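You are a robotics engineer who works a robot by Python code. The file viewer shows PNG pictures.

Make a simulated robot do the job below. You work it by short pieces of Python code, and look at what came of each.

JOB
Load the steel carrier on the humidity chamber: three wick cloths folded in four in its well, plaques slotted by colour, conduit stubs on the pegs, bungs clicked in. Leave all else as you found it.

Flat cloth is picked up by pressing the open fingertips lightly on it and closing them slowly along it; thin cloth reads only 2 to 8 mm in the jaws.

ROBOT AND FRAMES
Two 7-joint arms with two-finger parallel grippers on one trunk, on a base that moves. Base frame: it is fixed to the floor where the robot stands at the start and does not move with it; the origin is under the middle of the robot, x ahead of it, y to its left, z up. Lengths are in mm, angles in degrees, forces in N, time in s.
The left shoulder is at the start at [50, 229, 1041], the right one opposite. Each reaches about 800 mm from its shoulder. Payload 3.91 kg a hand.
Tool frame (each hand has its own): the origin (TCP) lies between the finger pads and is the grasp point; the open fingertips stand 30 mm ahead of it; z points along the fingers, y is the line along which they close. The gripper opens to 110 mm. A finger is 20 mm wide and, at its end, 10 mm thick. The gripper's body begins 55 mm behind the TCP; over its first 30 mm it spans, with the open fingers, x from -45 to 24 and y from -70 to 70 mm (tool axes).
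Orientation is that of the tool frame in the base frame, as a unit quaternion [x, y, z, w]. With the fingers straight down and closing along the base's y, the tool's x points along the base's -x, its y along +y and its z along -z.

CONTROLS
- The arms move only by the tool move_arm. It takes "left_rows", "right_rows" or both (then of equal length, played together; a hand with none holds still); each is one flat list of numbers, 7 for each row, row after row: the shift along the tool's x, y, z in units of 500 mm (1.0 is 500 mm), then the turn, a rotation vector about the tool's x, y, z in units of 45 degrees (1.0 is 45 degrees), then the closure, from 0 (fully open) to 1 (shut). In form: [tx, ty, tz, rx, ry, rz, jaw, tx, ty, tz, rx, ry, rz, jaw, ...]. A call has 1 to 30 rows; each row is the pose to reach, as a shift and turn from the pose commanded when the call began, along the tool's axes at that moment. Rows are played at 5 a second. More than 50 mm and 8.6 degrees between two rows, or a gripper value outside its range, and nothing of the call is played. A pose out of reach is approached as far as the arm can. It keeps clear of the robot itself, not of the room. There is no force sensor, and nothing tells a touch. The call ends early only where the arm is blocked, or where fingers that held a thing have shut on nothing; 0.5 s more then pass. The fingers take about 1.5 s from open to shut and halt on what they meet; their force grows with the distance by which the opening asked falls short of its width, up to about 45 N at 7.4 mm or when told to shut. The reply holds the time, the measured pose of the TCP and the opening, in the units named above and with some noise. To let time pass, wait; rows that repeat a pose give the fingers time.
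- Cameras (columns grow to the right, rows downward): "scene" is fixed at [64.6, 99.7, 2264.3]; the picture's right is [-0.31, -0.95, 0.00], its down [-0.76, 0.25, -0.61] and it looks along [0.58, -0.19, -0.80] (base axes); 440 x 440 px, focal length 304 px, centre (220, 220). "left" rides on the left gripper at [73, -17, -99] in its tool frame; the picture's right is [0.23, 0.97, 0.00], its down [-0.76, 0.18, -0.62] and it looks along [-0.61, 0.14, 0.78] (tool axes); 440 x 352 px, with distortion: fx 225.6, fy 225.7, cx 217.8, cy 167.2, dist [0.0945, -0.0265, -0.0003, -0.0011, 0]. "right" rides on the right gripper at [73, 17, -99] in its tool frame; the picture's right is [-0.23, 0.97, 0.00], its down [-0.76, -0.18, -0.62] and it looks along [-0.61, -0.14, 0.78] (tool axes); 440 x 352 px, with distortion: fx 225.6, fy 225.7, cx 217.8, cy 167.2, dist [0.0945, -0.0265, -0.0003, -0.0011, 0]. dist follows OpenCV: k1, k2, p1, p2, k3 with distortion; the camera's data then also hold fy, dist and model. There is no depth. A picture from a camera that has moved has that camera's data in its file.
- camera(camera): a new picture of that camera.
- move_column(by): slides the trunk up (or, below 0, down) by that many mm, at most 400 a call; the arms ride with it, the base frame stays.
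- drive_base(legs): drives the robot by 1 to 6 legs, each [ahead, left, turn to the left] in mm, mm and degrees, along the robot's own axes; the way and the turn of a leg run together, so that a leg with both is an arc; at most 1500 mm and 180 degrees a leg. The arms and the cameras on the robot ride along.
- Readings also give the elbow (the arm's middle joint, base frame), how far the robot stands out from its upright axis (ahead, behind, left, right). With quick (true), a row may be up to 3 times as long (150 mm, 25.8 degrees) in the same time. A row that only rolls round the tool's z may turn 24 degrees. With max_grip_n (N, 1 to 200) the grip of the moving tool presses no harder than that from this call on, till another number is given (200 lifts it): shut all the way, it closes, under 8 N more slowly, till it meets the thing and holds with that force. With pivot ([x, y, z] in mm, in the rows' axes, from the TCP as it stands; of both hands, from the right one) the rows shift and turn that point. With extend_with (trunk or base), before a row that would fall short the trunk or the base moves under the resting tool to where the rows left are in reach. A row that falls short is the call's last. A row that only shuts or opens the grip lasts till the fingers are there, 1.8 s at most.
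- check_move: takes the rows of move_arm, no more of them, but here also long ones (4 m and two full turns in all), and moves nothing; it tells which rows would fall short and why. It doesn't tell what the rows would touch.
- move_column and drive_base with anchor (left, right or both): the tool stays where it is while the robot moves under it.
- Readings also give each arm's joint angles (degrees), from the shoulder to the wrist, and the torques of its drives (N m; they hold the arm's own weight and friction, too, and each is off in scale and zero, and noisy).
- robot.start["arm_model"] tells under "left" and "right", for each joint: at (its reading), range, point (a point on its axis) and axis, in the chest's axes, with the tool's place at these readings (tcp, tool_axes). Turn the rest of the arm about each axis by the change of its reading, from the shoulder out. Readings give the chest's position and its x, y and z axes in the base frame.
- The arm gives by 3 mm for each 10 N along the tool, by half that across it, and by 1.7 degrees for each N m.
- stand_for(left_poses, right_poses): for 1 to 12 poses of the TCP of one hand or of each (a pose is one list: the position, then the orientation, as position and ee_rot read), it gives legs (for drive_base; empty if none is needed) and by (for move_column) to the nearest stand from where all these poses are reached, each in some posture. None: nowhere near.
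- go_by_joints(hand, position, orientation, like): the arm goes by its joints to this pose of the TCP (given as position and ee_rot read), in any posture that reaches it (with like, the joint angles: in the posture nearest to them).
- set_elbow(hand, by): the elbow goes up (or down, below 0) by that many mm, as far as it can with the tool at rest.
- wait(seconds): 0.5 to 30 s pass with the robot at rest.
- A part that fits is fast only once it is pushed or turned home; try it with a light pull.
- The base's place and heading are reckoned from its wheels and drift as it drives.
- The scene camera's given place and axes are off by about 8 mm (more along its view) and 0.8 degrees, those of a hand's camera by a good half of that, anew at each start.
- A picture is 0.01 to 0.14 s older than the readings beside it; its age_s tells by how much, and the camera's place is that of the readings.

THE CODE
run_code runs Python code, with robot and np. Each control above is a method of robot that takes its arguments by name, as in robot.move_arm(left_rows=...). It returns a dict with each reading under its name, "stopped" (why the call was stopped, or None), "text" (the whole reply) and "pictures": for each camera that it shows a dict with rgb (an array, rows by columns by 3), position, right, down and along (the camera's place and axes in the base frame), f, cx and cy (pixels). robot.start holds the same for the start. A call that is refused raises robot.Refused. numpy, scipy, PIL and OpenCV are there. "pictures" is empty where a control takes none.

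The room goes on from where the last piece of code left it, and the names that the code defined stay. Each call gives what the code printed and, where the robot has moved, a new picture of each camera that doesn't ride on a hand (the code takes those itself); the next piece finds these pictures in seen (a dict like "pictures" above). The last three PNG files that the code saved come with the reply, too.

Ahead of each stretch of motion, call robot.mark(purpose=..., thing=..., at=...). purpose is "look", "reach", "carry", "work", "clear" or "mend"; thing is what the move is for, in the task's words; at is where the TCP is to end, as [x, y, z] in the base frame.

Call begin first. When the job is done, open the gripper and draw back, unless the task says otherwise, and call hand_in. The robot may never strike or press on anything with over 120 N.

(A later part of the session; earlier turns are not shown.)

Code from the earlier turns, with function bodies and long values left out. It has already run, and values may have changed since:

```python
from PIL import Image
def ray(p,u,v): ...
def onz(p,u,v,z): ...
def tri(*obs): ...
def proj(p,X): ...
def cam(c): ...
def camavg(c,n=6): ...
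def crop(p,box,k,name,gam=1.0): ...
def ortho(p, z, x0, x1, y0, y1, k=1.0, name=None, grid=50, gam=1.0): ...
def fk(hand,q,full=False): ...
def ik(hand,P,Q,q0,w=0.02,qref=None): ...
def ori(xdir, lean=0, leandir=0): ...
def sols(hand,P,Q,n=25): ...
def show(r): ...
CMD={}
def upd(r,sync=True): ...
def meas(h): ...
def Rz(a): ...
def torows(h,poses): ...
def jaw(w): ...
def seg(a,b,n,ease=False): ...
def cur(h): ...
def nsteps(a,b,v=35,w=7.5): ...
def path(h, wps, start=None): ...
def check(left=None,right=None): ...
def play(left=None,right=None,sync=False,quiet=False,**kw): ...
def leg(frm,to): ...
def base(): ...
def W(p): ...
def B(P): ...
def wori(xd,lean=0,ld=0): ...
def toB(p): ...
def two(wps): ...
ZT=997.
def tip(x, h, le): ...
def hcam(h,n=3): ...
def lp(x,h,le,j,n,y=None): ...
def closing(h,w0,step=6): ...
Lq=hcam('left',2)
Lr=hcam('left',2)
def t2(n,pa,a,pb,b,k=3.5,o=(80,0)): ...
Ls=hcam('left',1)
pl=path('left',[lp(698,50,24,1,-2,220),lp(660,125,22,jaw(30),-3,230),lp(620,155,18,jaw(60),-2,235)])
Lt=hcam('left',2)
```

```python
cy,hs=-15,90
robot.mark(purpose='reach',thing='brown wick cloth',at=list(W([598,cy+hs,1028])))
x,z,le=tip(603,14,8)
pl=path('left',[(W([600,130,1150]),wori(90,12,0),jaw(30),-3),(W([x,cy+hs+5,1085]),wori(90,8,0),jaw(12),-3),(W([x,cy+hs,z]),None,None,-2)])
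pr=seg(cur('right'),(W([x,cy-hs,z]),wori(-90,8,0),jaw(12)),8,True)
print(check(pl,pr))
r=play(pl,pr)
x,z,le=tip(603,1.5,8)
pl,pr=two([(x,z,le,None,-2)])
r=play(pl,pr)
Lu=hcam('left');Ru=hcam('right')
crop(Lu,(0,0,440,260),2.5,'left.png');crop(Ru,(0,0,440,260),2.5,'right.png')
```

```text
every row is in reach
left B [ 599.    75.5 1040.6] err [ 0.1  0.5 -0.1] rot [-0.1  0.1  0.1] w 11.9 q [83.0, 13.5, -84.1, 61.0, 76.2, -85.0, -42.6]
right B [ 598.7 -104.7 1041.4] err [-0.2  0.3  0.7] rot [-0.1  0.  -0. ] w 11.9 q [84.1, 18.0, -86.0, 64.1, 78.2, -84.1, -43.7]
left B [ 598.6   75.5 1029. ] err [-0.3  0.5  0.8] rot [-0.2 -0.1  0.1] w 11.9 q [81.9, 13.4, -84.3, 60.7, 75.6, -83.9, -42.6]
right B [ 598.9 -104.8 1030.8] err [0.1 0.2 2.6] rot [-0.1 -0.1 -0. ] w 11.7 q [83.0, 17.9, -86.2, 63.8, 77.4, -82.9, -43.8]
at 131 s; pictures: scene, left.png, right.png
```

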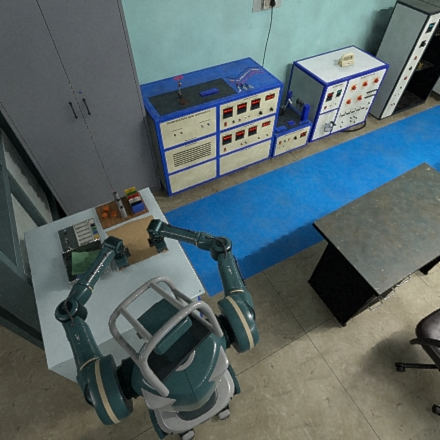

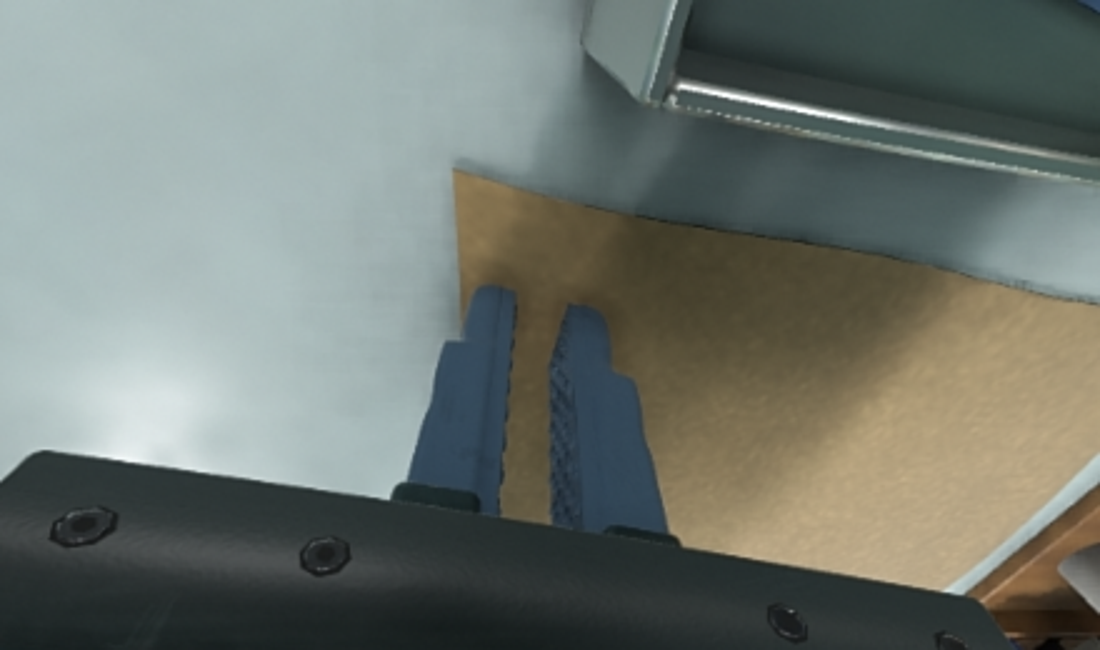

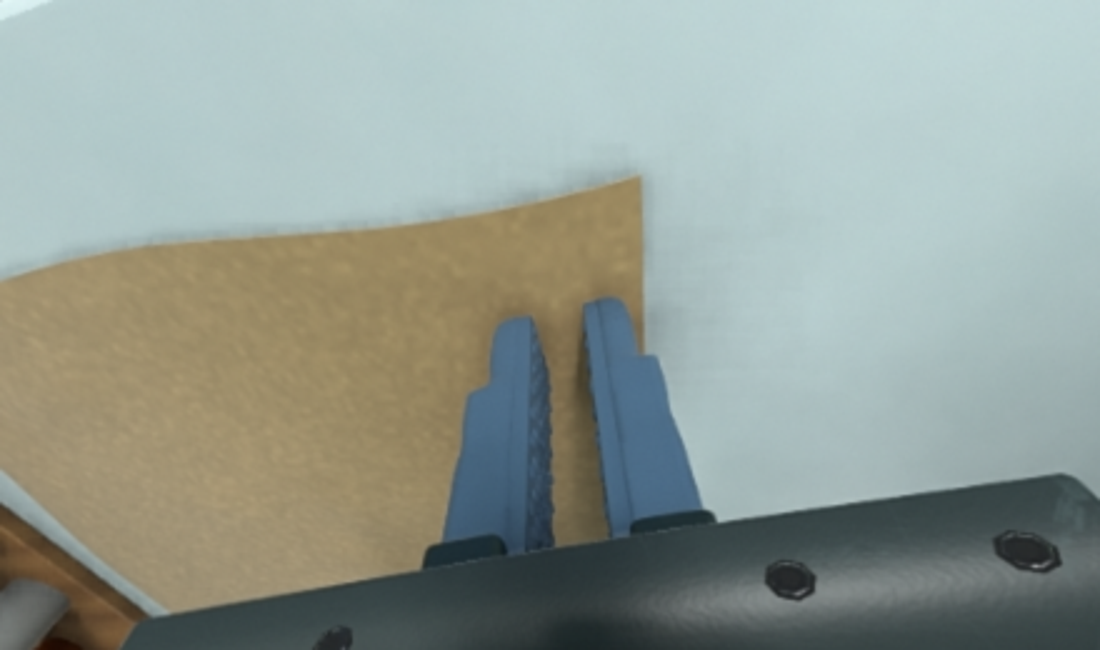

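```python
robot.mark(purpose='carry',thing='brown wick cloth',at=list(W([344,cy+hs,1028])))
pl=path('left',[(W([598,cy+hs,1026.7]),None,None,-1),(W([588,cy+hs,1026.7]),None,None,-1),(W([470,cy+hs,1027.3]),None,None,-6)])
pr=path('right',[(W([598,cy-hs,1028.2]),None,None,-1),(W([588,cy-hs,1028.2]),None,None,-1),(W([470,cy-hs,1028.2]),None,None,-6)])
pl+=path('left',[(W([354,cy+hs,1027.6]),None,None,-6),(W([344,cy+hs,1027.6]),None,None,-1)],pl[-1])
pr+=path('right',[(W([354,cy-hs,1028.2]),None,None,-6),(W([344,cy-hs,1028.2]),None,None,-1)],pr[-1])
r=play(pl,pr)
Lv=hcam('left');Rv=hcam('right')
crop(Lv,(0,0,440,260),2.5,'left.png');crop(Rv,(0,0,440,260),2.5,'right.png')
```

```text
left B [ 344.2   74.5 1031.2] err [ 0.2 -0.5  3.6] rot [ 0.1 -0.5  0.1] w 11.6 q [79.0, 31.7, -88.6, 126.3, 71.4, -92.6, 4.1]
right B [ 344.8 -104.7 1031.4] err [0.8 0.3 3.2] rot [ 0.1 -0.3 -0. ] w 11.7 q [79.9, 38.1, -89.4, 129.0, 72.0, -90.8, 0.7]
at 134 s; pictures: scene, left.png, right.png
```

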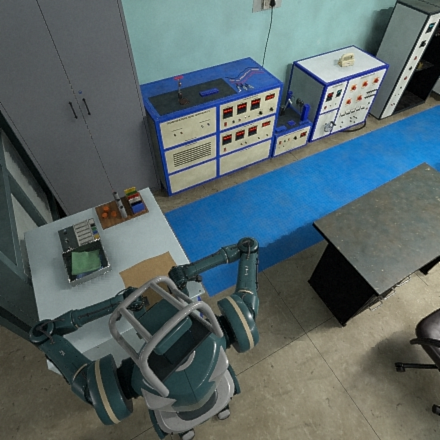

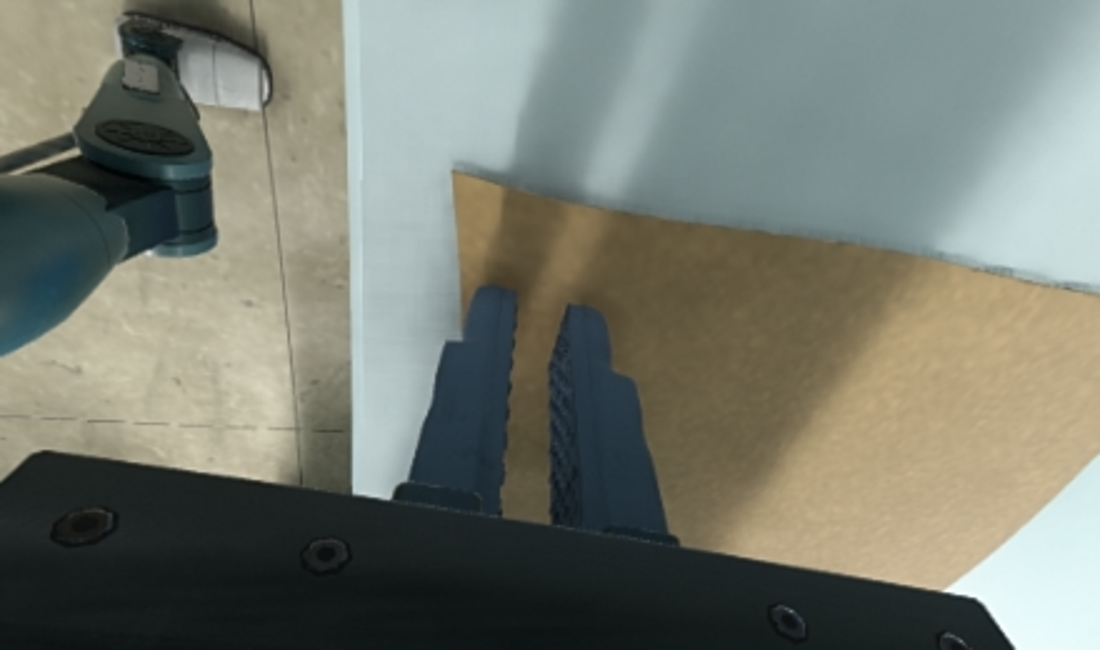

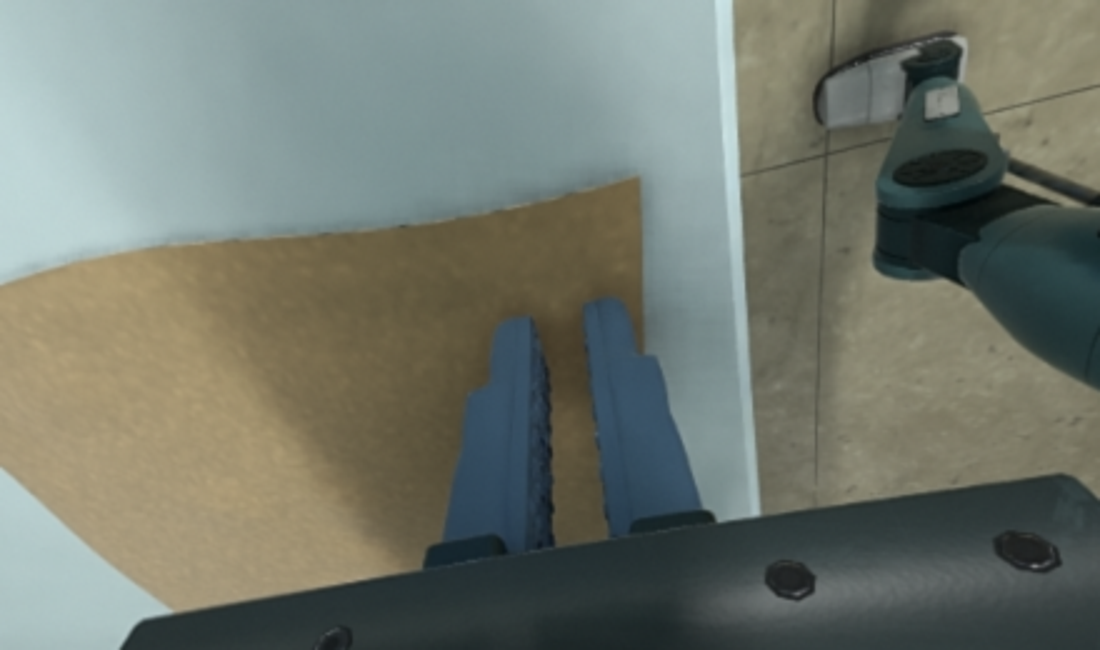

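```python
cx=449
robot.mark(purpose='reach',thing='brown wick cloth',at=list(W([cx,cy+hs,1028])))
pl,pr=two([(346,1045,7,None,-1),(395,1058,3,jaw(45),-3),(cx,1042,0,jaw(60),-3)])
r=play(pl,pr)
Lw=hcam('left');Rw=hcam('right')
ortho(toB(Lw),999,290,620,-10,150,3,'left.png',25);ortho(toB(Rw),999,290,620,-190,-30,3,'right.png',25);
```

```text
left B [ 449.3   75.  1042. ] err [ 0.3 -0.   0. ] rot [-0.3 -0.   0. ] w 60.2 q [80.6, 27.0, -84.0, 98.4, 82.1, -92.6, -19.2]
right B [ 449.7 -105.1 1042.8] err [ 0.7 -0.1  0.8] rot [0.1 0.2 0. ] w 60.4 q [81.6, 32.1, -85.0, 100.9, 83.3, -91.7, -21.7]
at 136 s; pictures: scene, left.png, right.png
```

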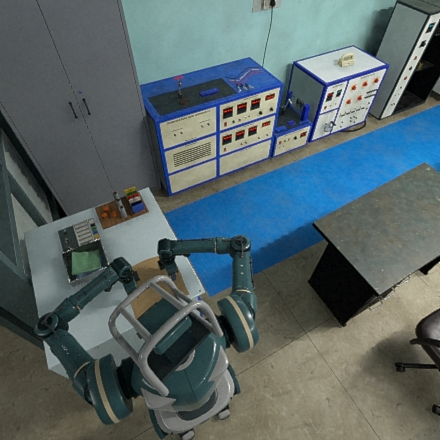

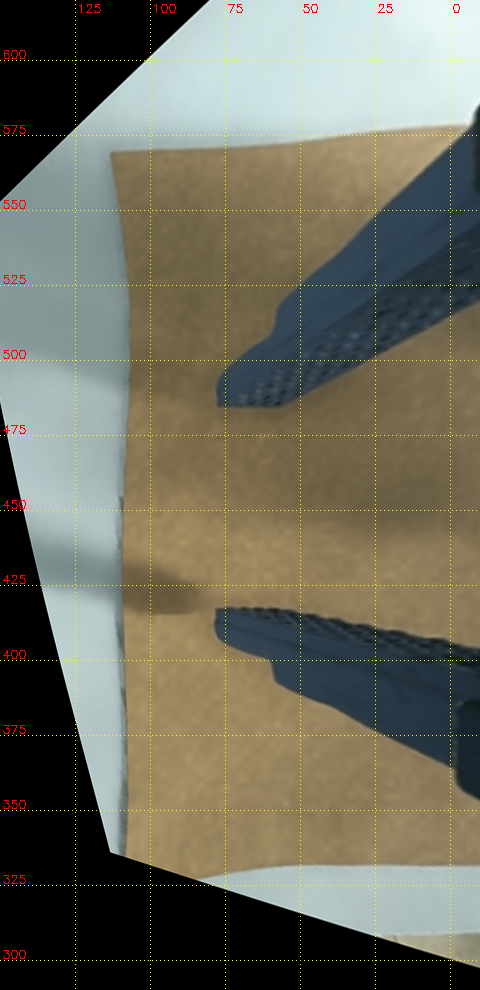

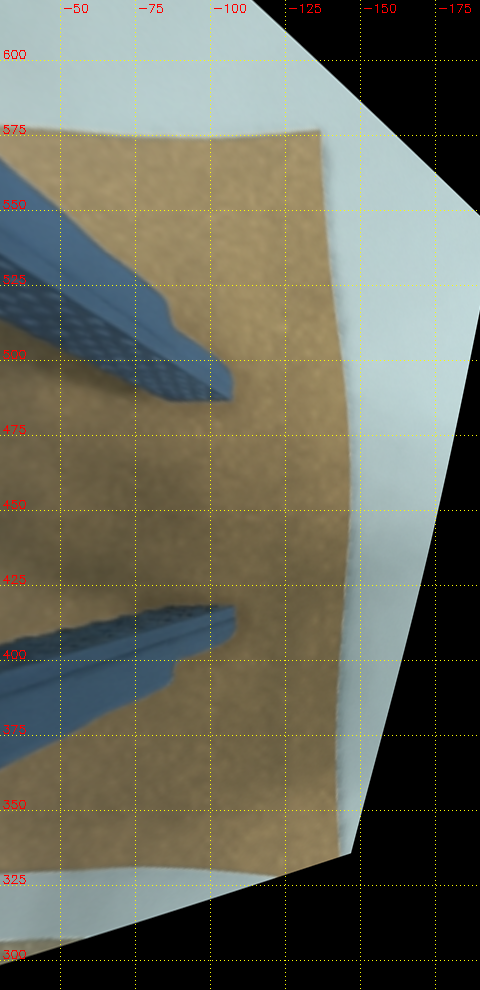

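```python
cx,cy=450.8,-17.5
pl,pr=two([(cx,1032,0,None,-1),(cx,1026.3,0,None,-2)])
r=play(pl,pr)
lag=[meas(h)[0][2]-CMD[h][0][2] for h in ('left','right')];print(lag)
if min(lag)>1.0:
    robot.mark(purpose='work',thing='brown wick cloth',at=list(W([cx,cy+hs,1028])))
    r=play(closing('left',60),closing('right',60))
Lx=hcam('left');Rx=hcam('right')
crop(Lx,(0,0,440,260),2.5,'left.png');crop(Rx,(0,0,440,260),2.5,'right.png')
a=ortho(toB(Lx),999,310,600,-10,150,3,'a.png',25);b=ortho(toB(Rx),999,310,600,-190,-30,3,'b.png',25)
Image.fromarray(np.hstack([np.array(Image.open('a.png')),np.array(Image.open('b.png'))])).save('c.png')
crop(Lx,(0,0,440,260),2.5,'left.png');crop(Rx,(0,0,440,260),2.5,'right.png')
```

```text
left B [ 450.8   72.1 1028.6] err [ 0.  -0.4  2.3] rot [-0.3 -0.2  0. ] w 60.2 q [79.3, 26.4, -84.8, 97.5, 80.6, -91.3, -19.5]
right B [ 450.9 -107.4 1029.1] err [0.1 0.1 2.8] rot [0.2 0.  0. ] w 60.4 q [80.2, 32.4, -85.7, 100.4, 81.8, -90.3, -22.4]
[np.float64(2.2999999999999545), np.float64(2.7999999999999545)]
left B [ 450.7   72.1 1028.1] err [-0.1 -0.4  1.8] rot [ 0.2 -0.1  0.3] w 2.4 q [79.4, 26.1, -84.9, 97.2, 80.5, -91.8, -19.1]
right B [ 450.9 -107.3 1029. ] err [0.1 0.2 2.7] rot [ 0.1 -0.4  0.2] w 3.1 q [80.2, 32.4, -85.7, 100.6, 81.3, -90.3, -22.3]
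at 150 s; pictures: scene, c.png, left.png, right.png
```

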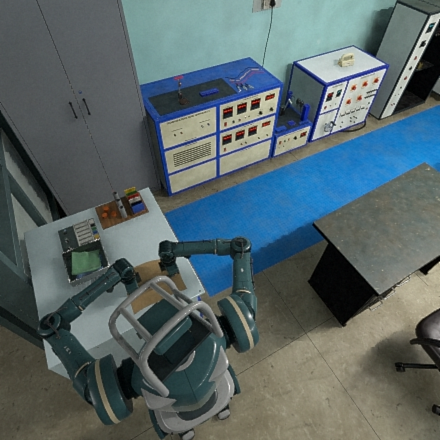

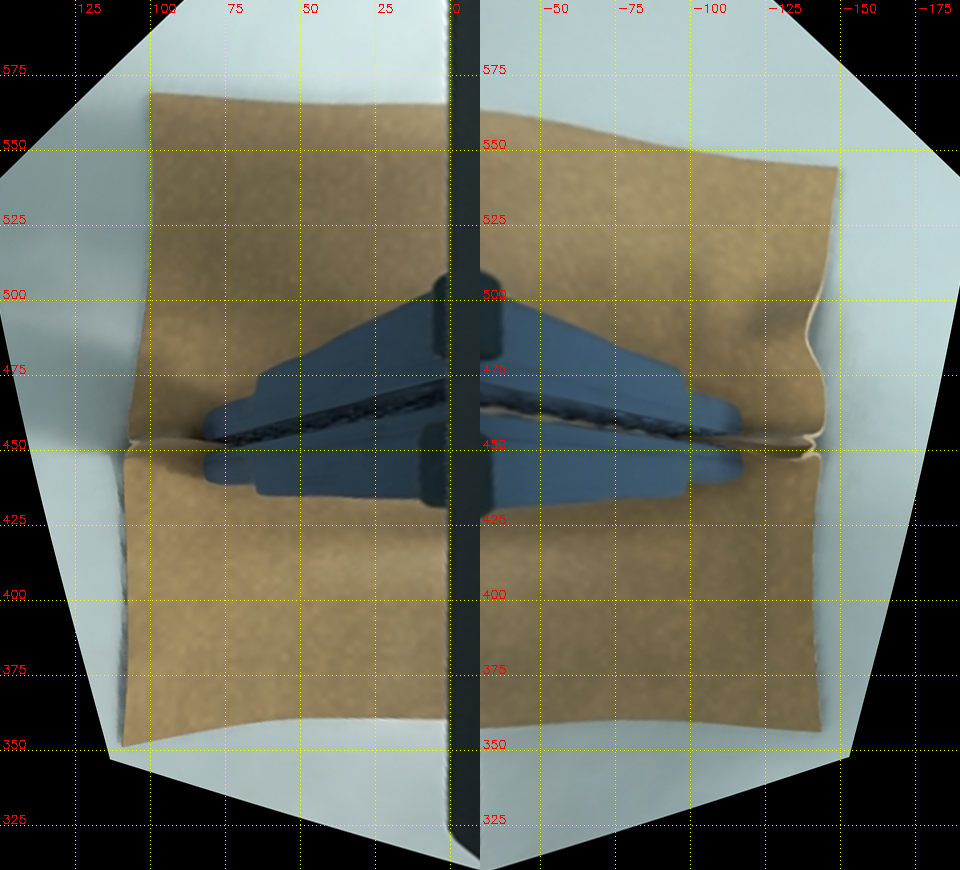

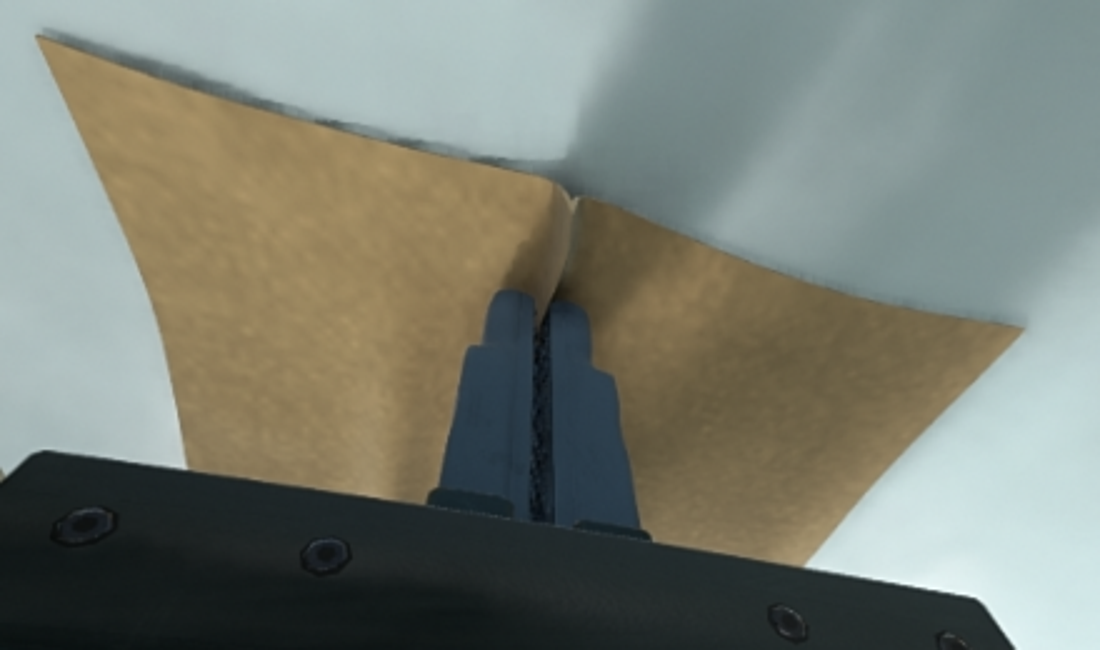

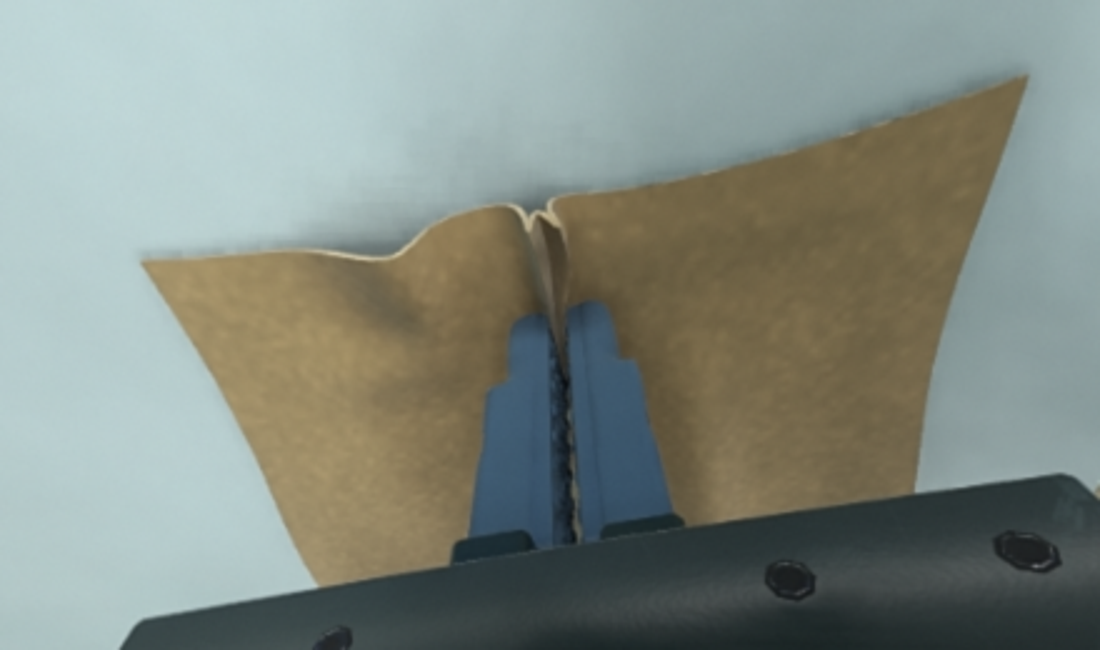

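```python
robot.mark(purpose='mend',thing='brown wick cloth',at=list(W([cx,cy+hs,1028])))
def lq(x,h,le,w):
    a,z,_=tip(x,h,le);return (W([a,cy+hs,z]),wori(90,le,0),jaw(w))
h0=1026.3-30-ZT
pl=[lq(cx+5,h0+0.5,1.5,12),lq(cx+9,h0+0.5,1.5,20),lq(cx+13,h0+0.5,1.5,28),lq(cx+13,h0+0.5,1.5,28),lq(cx+13,h0-0.5,-2.5,28),lq(cx+13,h0-0.5,-2.5,28)]
r=play(pl)
Ly=hcam('left')
crop(Ly,(0,0,440,260),2.5,'left.png');ortho(toB(Ly),999,310,600,-10,150,3,'a.png',25);
```

```text
left B [ 465.6   72.4 1028.7] err [ 0.4 -0.1  2.9] rot [-0.1 -0.2  0.4] w 27.7 q [80.2, 24.6, -85.6, 91.5, 83.4, -91.4, -23.1]
at 151 s; pictures: scene, left.png, a.png
```

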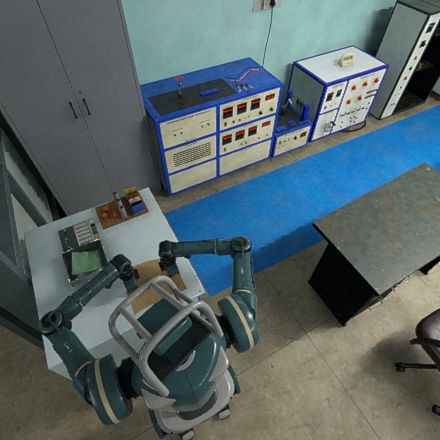

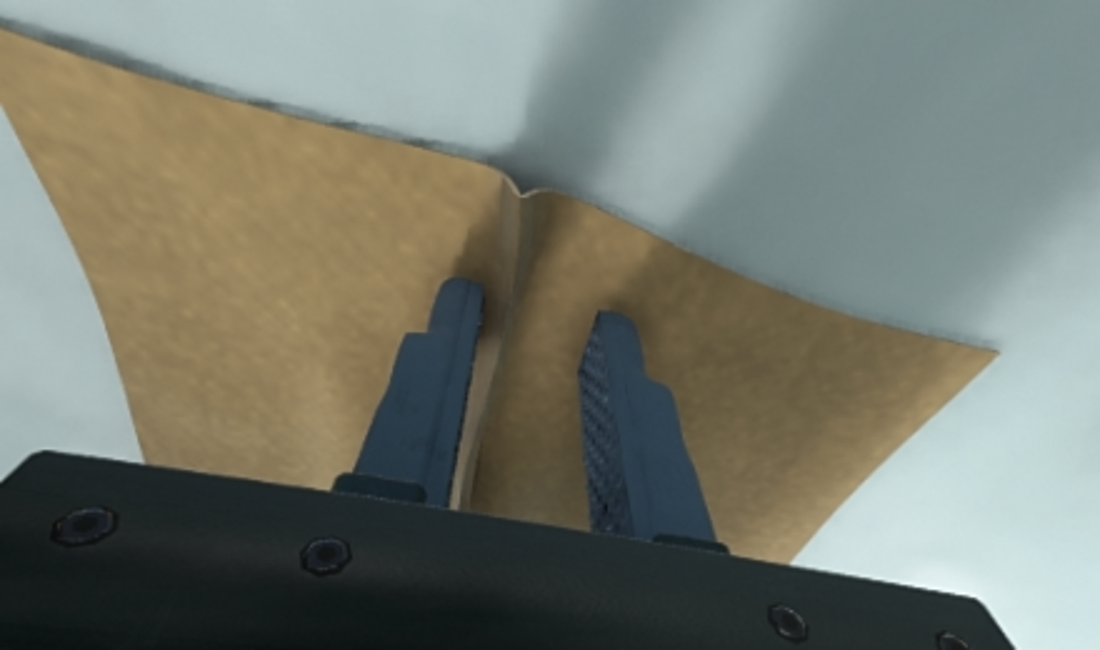

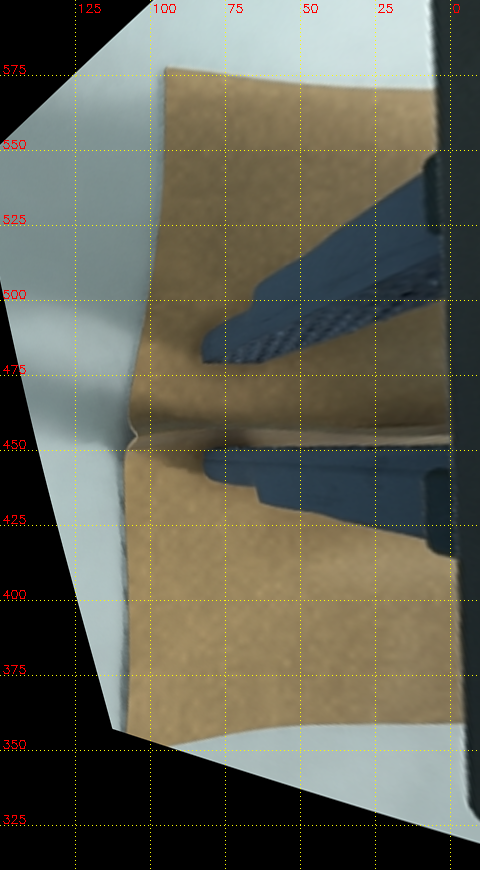

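```python
pl=[lq(cx+10,h0-0.5,-2.5,22),lq(cx+7,h0-0.5,-2.5,16),lq(cx+4,h0-0.5,-2.5,10),lq(cx+1,h0-0.5,-2.5,0),lq(cx,h0-0.5,-2.5,0),lq(cx,h0-0.5,-2.5,0)]
r=play(pl)
Lz=hcam('left')
crop(Lz,(0,0,440,260),2.5,'left.png');ortho(toB(Lz),999,310,600,-10,150,3,'a.png',25);
```

```text
left B [ 453.2   72.3 1028.4] err [ 1.1 -0.2  2.6] rot [-0.1 -0.2  0.3] w 2.4 q [79.9, 25.7, -85.5, 94.8, 83.1, -91.5, -20.9]
at 152 s; pictures: scene, left.png, a.png
```

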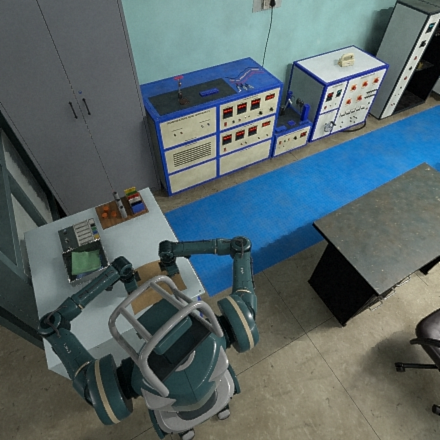

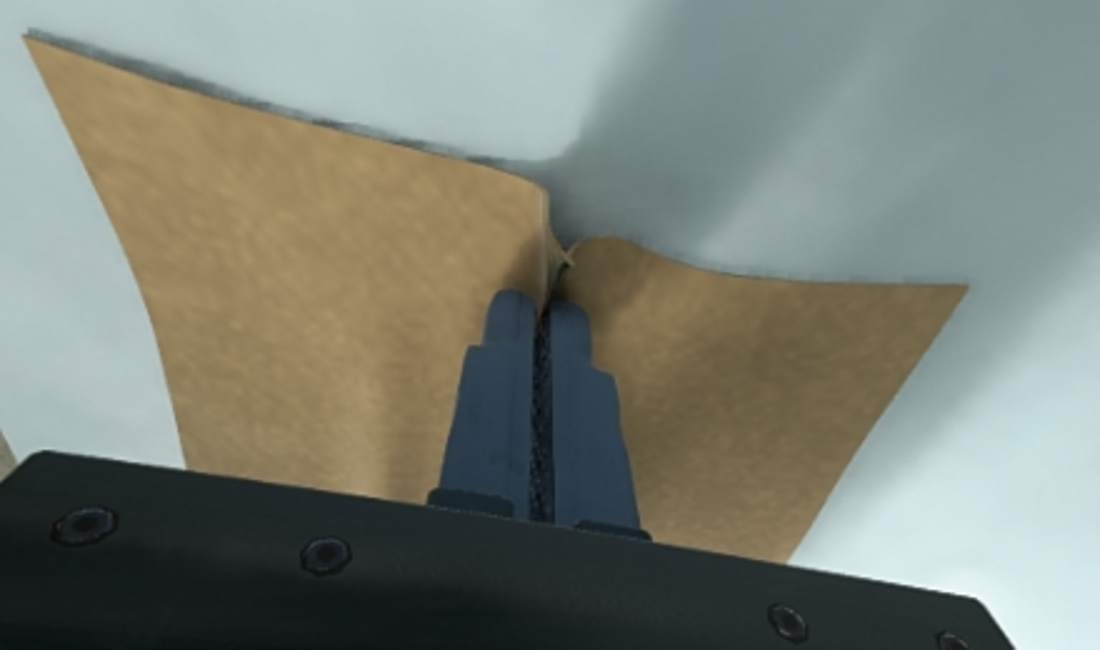

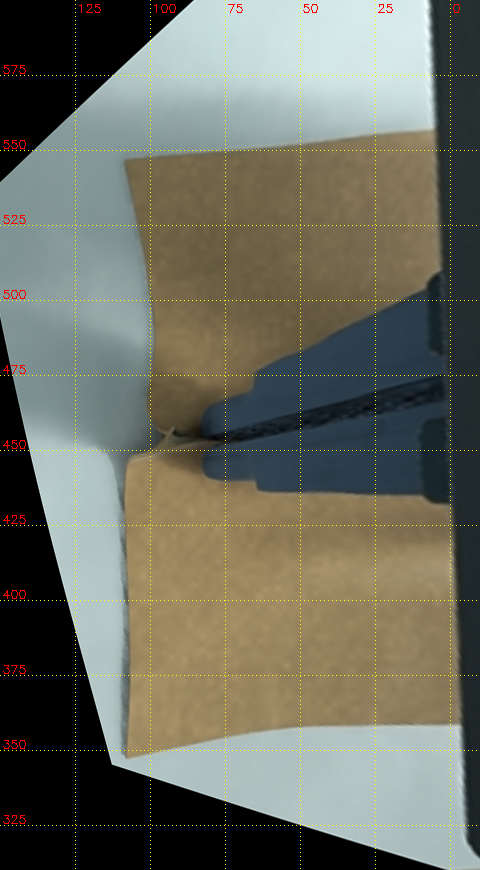

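```python
robot.mark(purpose='work',thing='brown wick cloth',at=list(W([381,cy+hs,1036])))
wps=[(452,1045,0,1,-2),(470,1095,0,1,-3),(502,1140,0,1,-3),(535,1160,0,1,-4),(538,1156,1,1,-2)]
wps+=[(*tip(x,h,le),1,n) for x,h,le,n in ((520,108,6,-3),(487,74,16,-4),(450,42,28,-4),(417,21,38,-3),(398,17,40,-2))]
pl,pr=two(wps);print(len(pl),check(pl,pr))
r=play(pl,pr)
La=hcam('left');Ra=hcam('right')
crop(La,(0,0,440,260),2.5,'left.png');crop(Ra,(0,0,440,260),2.5,'right.png')
```

```text
30 every row is in reach
left B [ 378.8   72.9 1037.3] err [0.1 0.4 0.3] rot [ 0.  -0.2 -0. ] w 2.4 q [79.9, 29.5, -100.2, 134.9, 34.5, -97.4, 15.8]
right B [ 378.7 -107.2 1037.7] err [0.  0.3 0.7] rot [ 0.2 -0.1 -0.1] w 3.1 q [77.9, 37.9, -98.8, 138.7, 32.3, -95.2, 11.6]
at 159 s; pictures: scene, left.png, right.png
```

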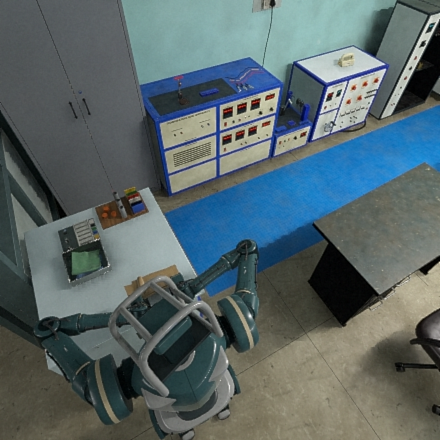

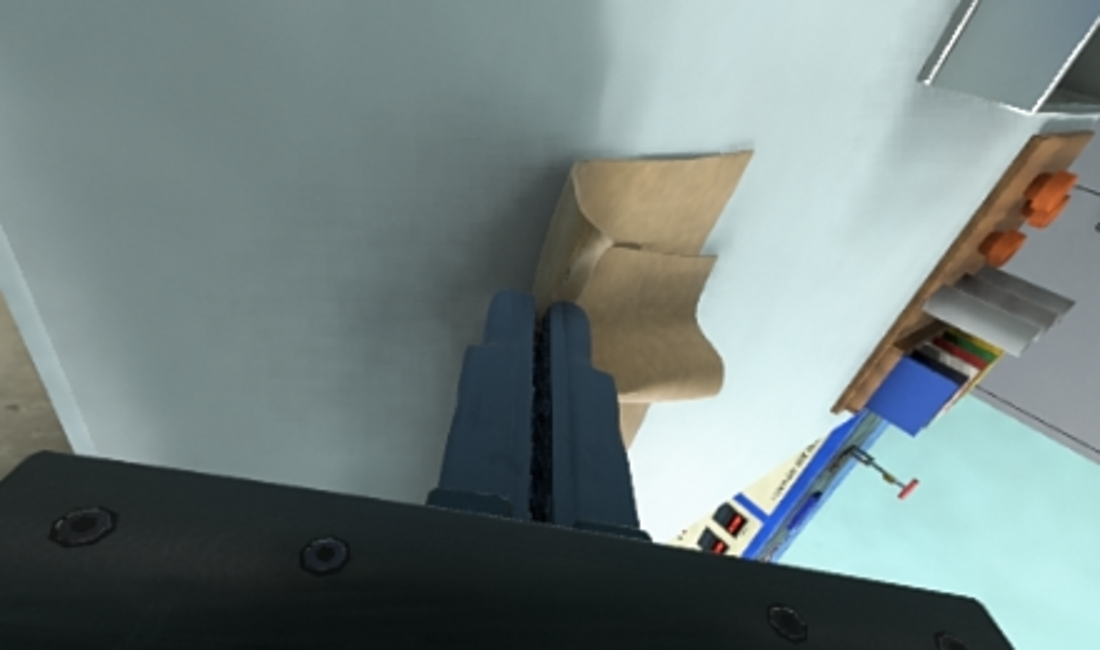

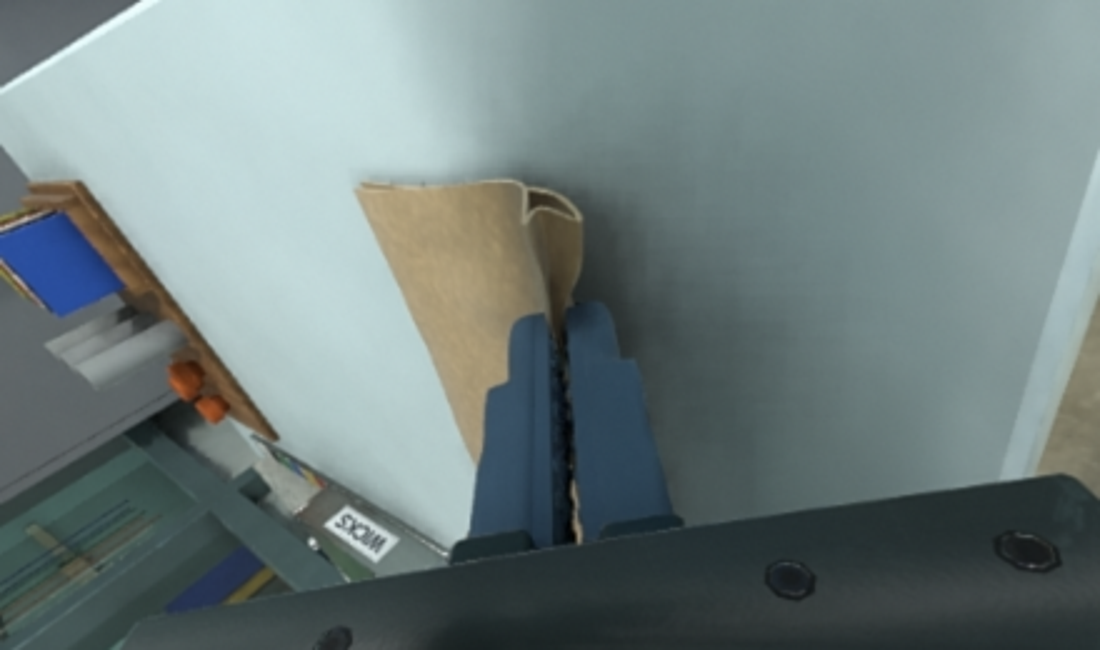

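```python
robot.mark(purpose='clear',thing='brown wick cloth',at=list(W([410,cy+hs,1110])))
wps=[(*tip(398,17,40),jaw(20),-1)]+[(*tip(x,h,le),jaw(w),n) for x,h,le,w,n in ((381,22,32,22,-2),(368,34,24,24,-2),(371,62,16,30,-2))]
pl,pr=two(wps)
pr+=path('right',[(W([400,-130,1110]),wori(-90),jaw(40),-3),(W([425,-150,1130]),None,None,-1)],pr[-1])
pl+=path('left',[(W([400,80,1110]),wori(90,0,0),jaw(40),-3),(W([425,80,1120]),None,None,-1)],pl[-1])
r=play(pl,pr)
Lb=hcam('left');Rb=hcam('right')
ortho(toB(Lb),1000,340,560,-180,140,3,'a.png',25)
crop(Lb,(0,0,440,260),2.5,'left.png');crop(Rb,(0,0,440,260),2.5,'right.png')
```

```text
left B [ 424.7   80.1 1120.4] err [-0.3  0.1  0.4] rot [-0.2  0.1  0.3] w 40.5 q [86.6, 28.5, -77.5, 104.2, 90.0, -101.2, -14.4]
right B [ 425.5 -150.  1130.5] err [ 0.5 -0.   0.5] rot [ 0.2  0.  -0.1] w 40.0 q [88.5, 40.7, -77.7, 108.8, 92.7, -101.0, -21.6]
at 162 s; pictures: scene, a.png, left.png, right.png
```

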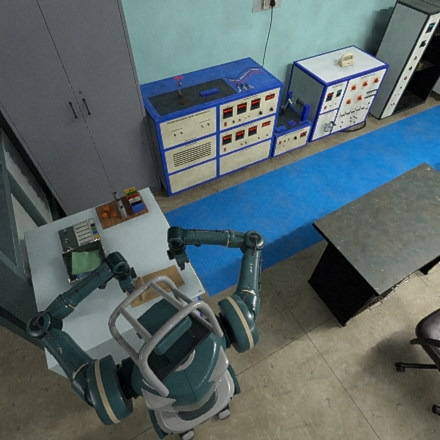

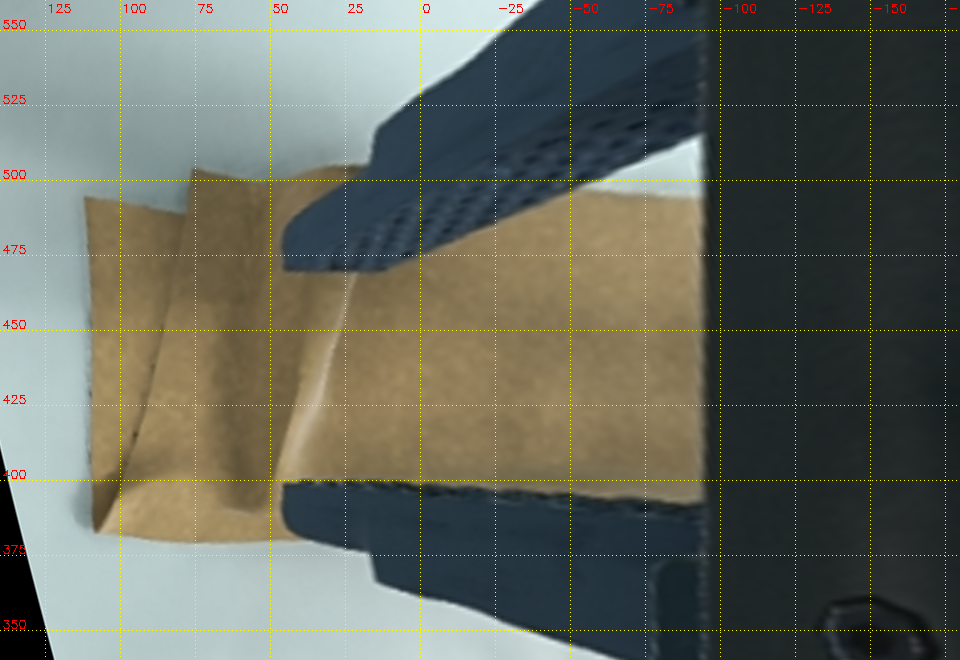

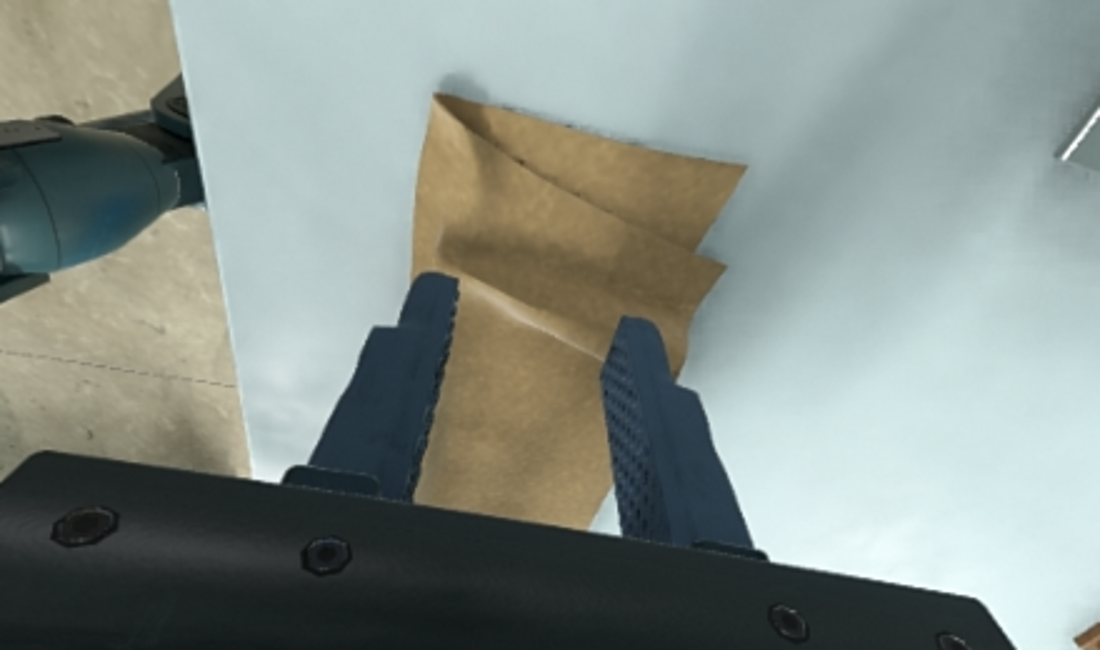

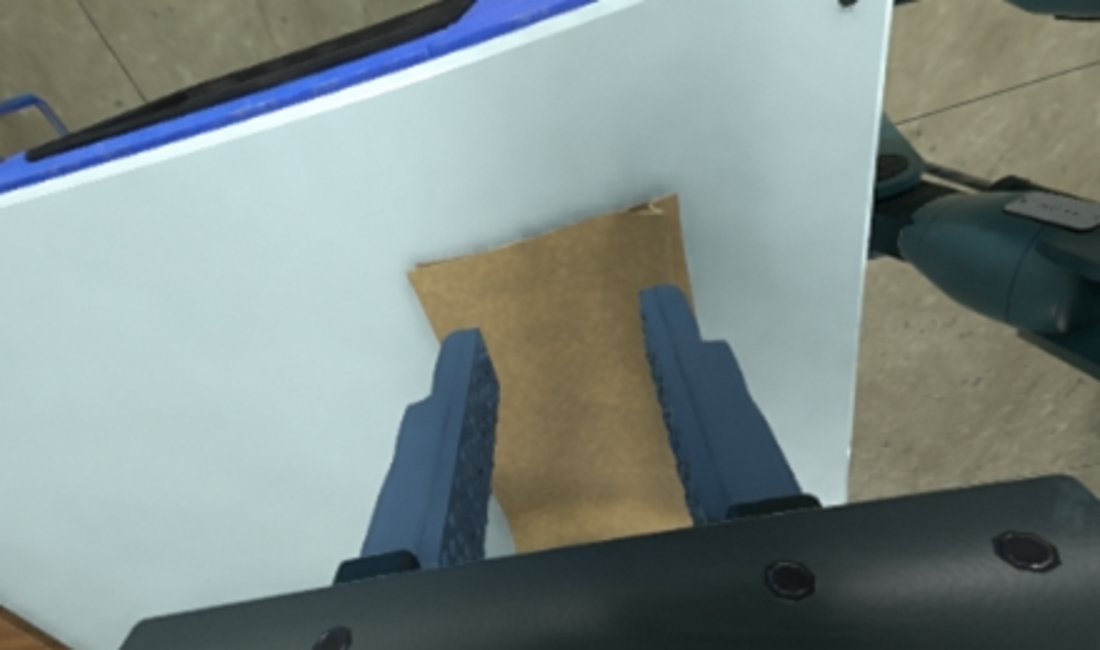

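```python
robot.mark(purpose='mend',thing='brown wick cloth',at=list(W([488,28,1028])))
pr=path('right',[(W([430,-270,1165]),None,jaw(60),-5)])
pl=path('left',[(W([460,50,1100]),wori(140),jaw(60),-7),(W([487,30,1060]),wori(178),None,-5),(W([488,29,1046]),wori(180),None,-1)])
r=play(pl,pr)
Lc=hcam('left')
ortho(toB(Lc),1000,340,560,-180,140,3,'a.png',25)
crop(Lc,(0,0,440,260),2.5,'left.png')
```

```text
left B [ 488.4   28.2 1045.9] err [ 0.4 -0.8 -0.1] rot [0.1 0.  0.2] w 60.4 q [80.7, 15.9, -82.4, 83.1, 80.5, -93.9, 66.6]
right B [ 430.1 -270.1 1165.6] err [ 0.1 -0.1  0.6] rot [0.3 0.  0. ] w 60.0 q [91.0, 57.8, -74.5, 107.5, 95.8, -105.2, -39.4]
at 165 s; pictures: scene, a.png, left.png
```

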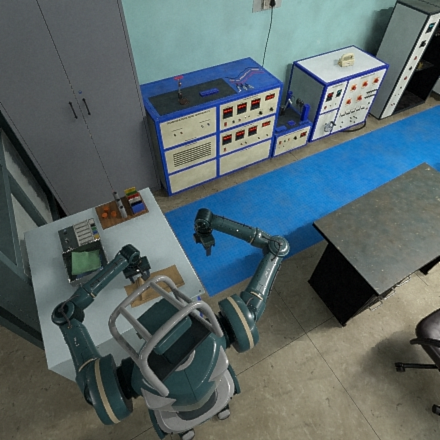

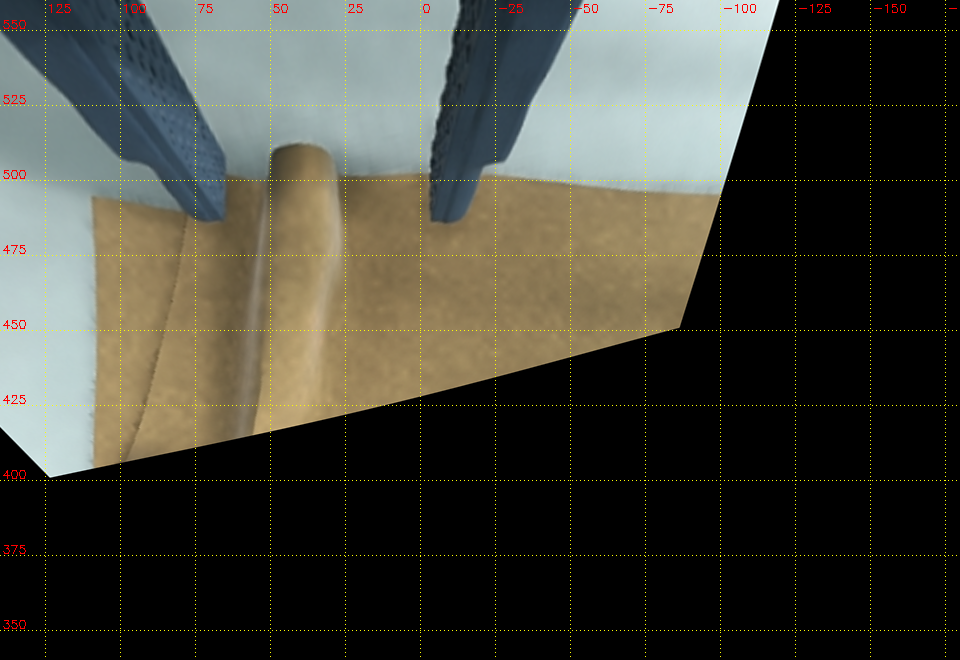

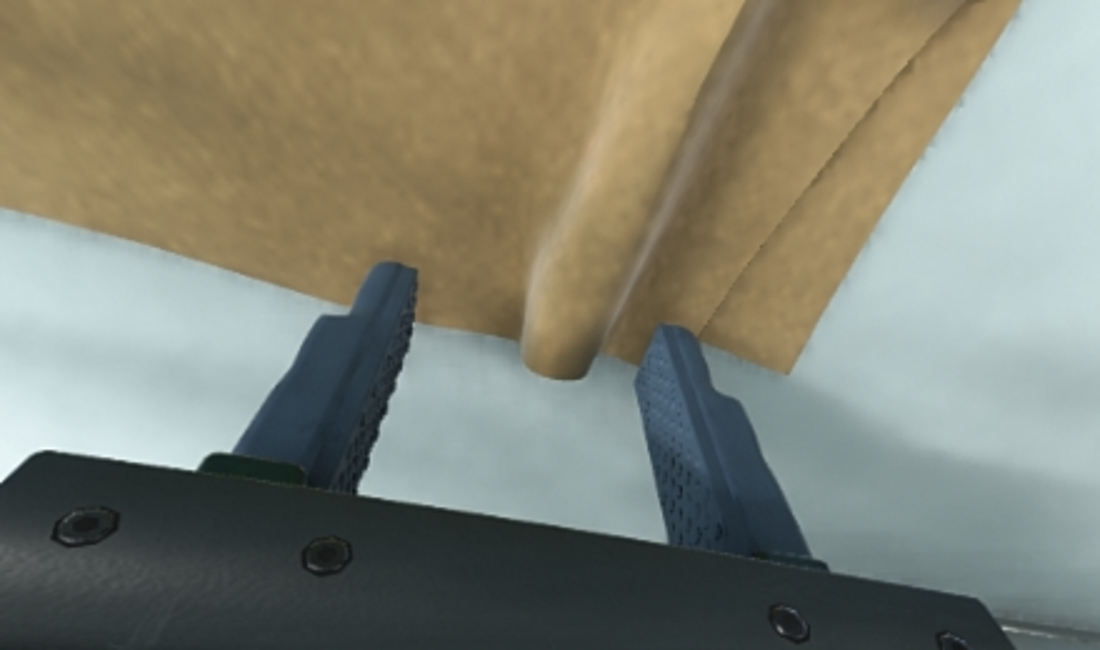

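```python
r=play(path('left',[(W([491,31,1034]),None,None,-1),(W([491,31,1026.5]),None,None,-2)]))
pl=path('left',[(W([489,47.5,1026.5]),None,jaw(93),-6),(None,None,None,-1)])
r=play(pl)
Ld=hcam('left')
ortho(toB(Ld),1000,340,560,-180,140,3,'a.png',25)
crop(Ld,(0,0,440,260),2.5,'left.png')
```

```text
left B [ 491.4   30.7 1029. ] err [ 0.4 -0.3  2.5] rot [ 0.1 -0.1  0.2] w 60.4 q [79.2, 15.9, -83.2, 82.1, 79.1, -92.3, 65.5]
left B [ 489.4   47.  1029. ] err [ 0.4 -0.5  2.5] rot [ 0.1 -0.2  0.2] w 93.2 q [78.9, 18.8, -82.9, 84.8, 79.0, -92.5, 65.3]
at 167 s; pictures: scene, a.png, left.png
```

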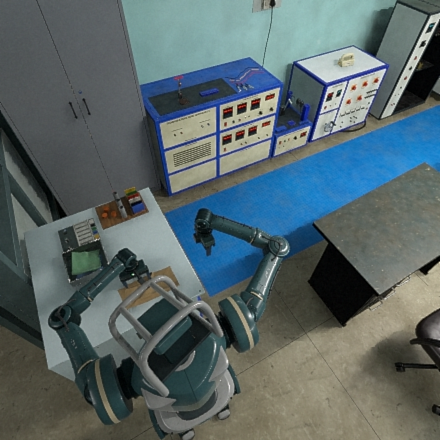

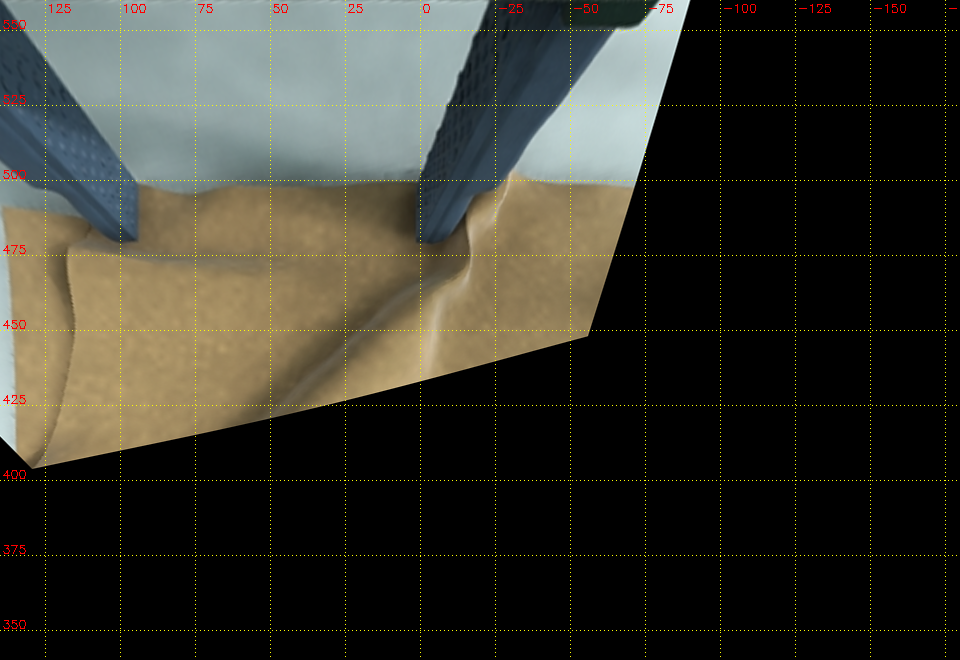

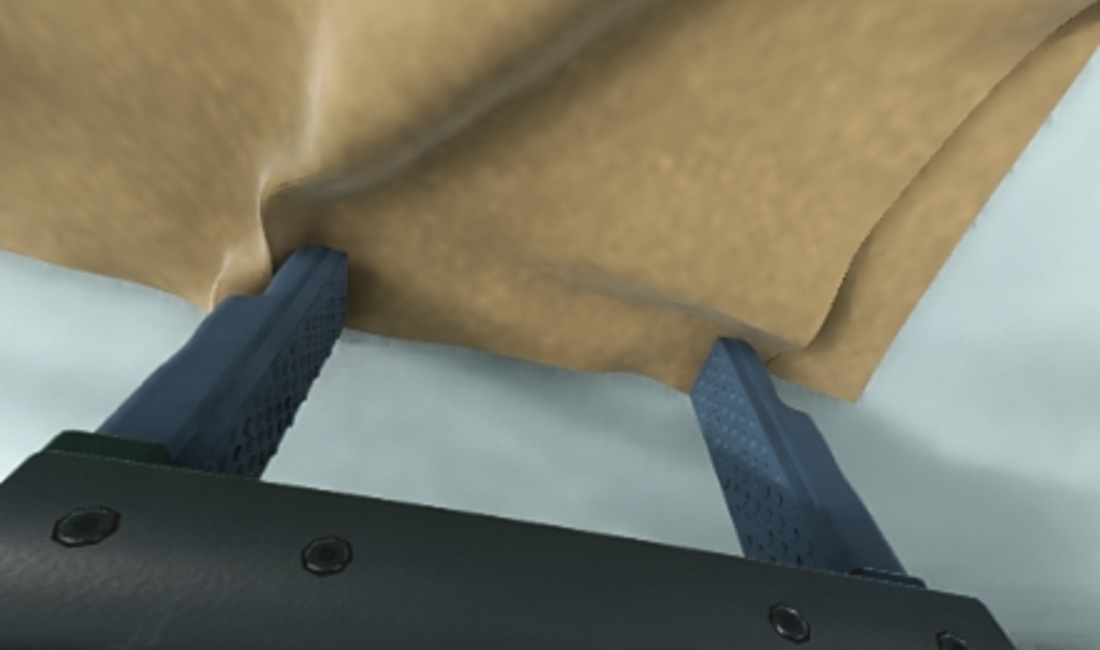

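```python
robot.mark(purpose='mend',thing='brown wick cloth',at=list(W([500,94,1028])))
pl=path('left',[(W([489,47.5,1050]),None,None,-2),(W([492,75,1075]),None,jaw(50),-3),(W([498,94,1062]),None,jaw(12),-3)])
r=play(pl)
Le=hcam('left')
ortho(toB(Le),1000,400,540,-60,180,4,'a.png',10)
crop(Le,(0,0,440,260),2.5,'left.png')
crop(camavg('scene',3),(100,240,200,320),10,'b.png',0.8)
```

```text
left B [ 498.2   95.  1062.4] err [0.2 1.  0.4] rot [-0.1 -0.2  0.2] w 12.2 q [81.0, 25.8, -79.6, 87.9, 81.5, -95.9, 61.1]
at 169 s; pictures: scene, a.png, left.png, b.png
```

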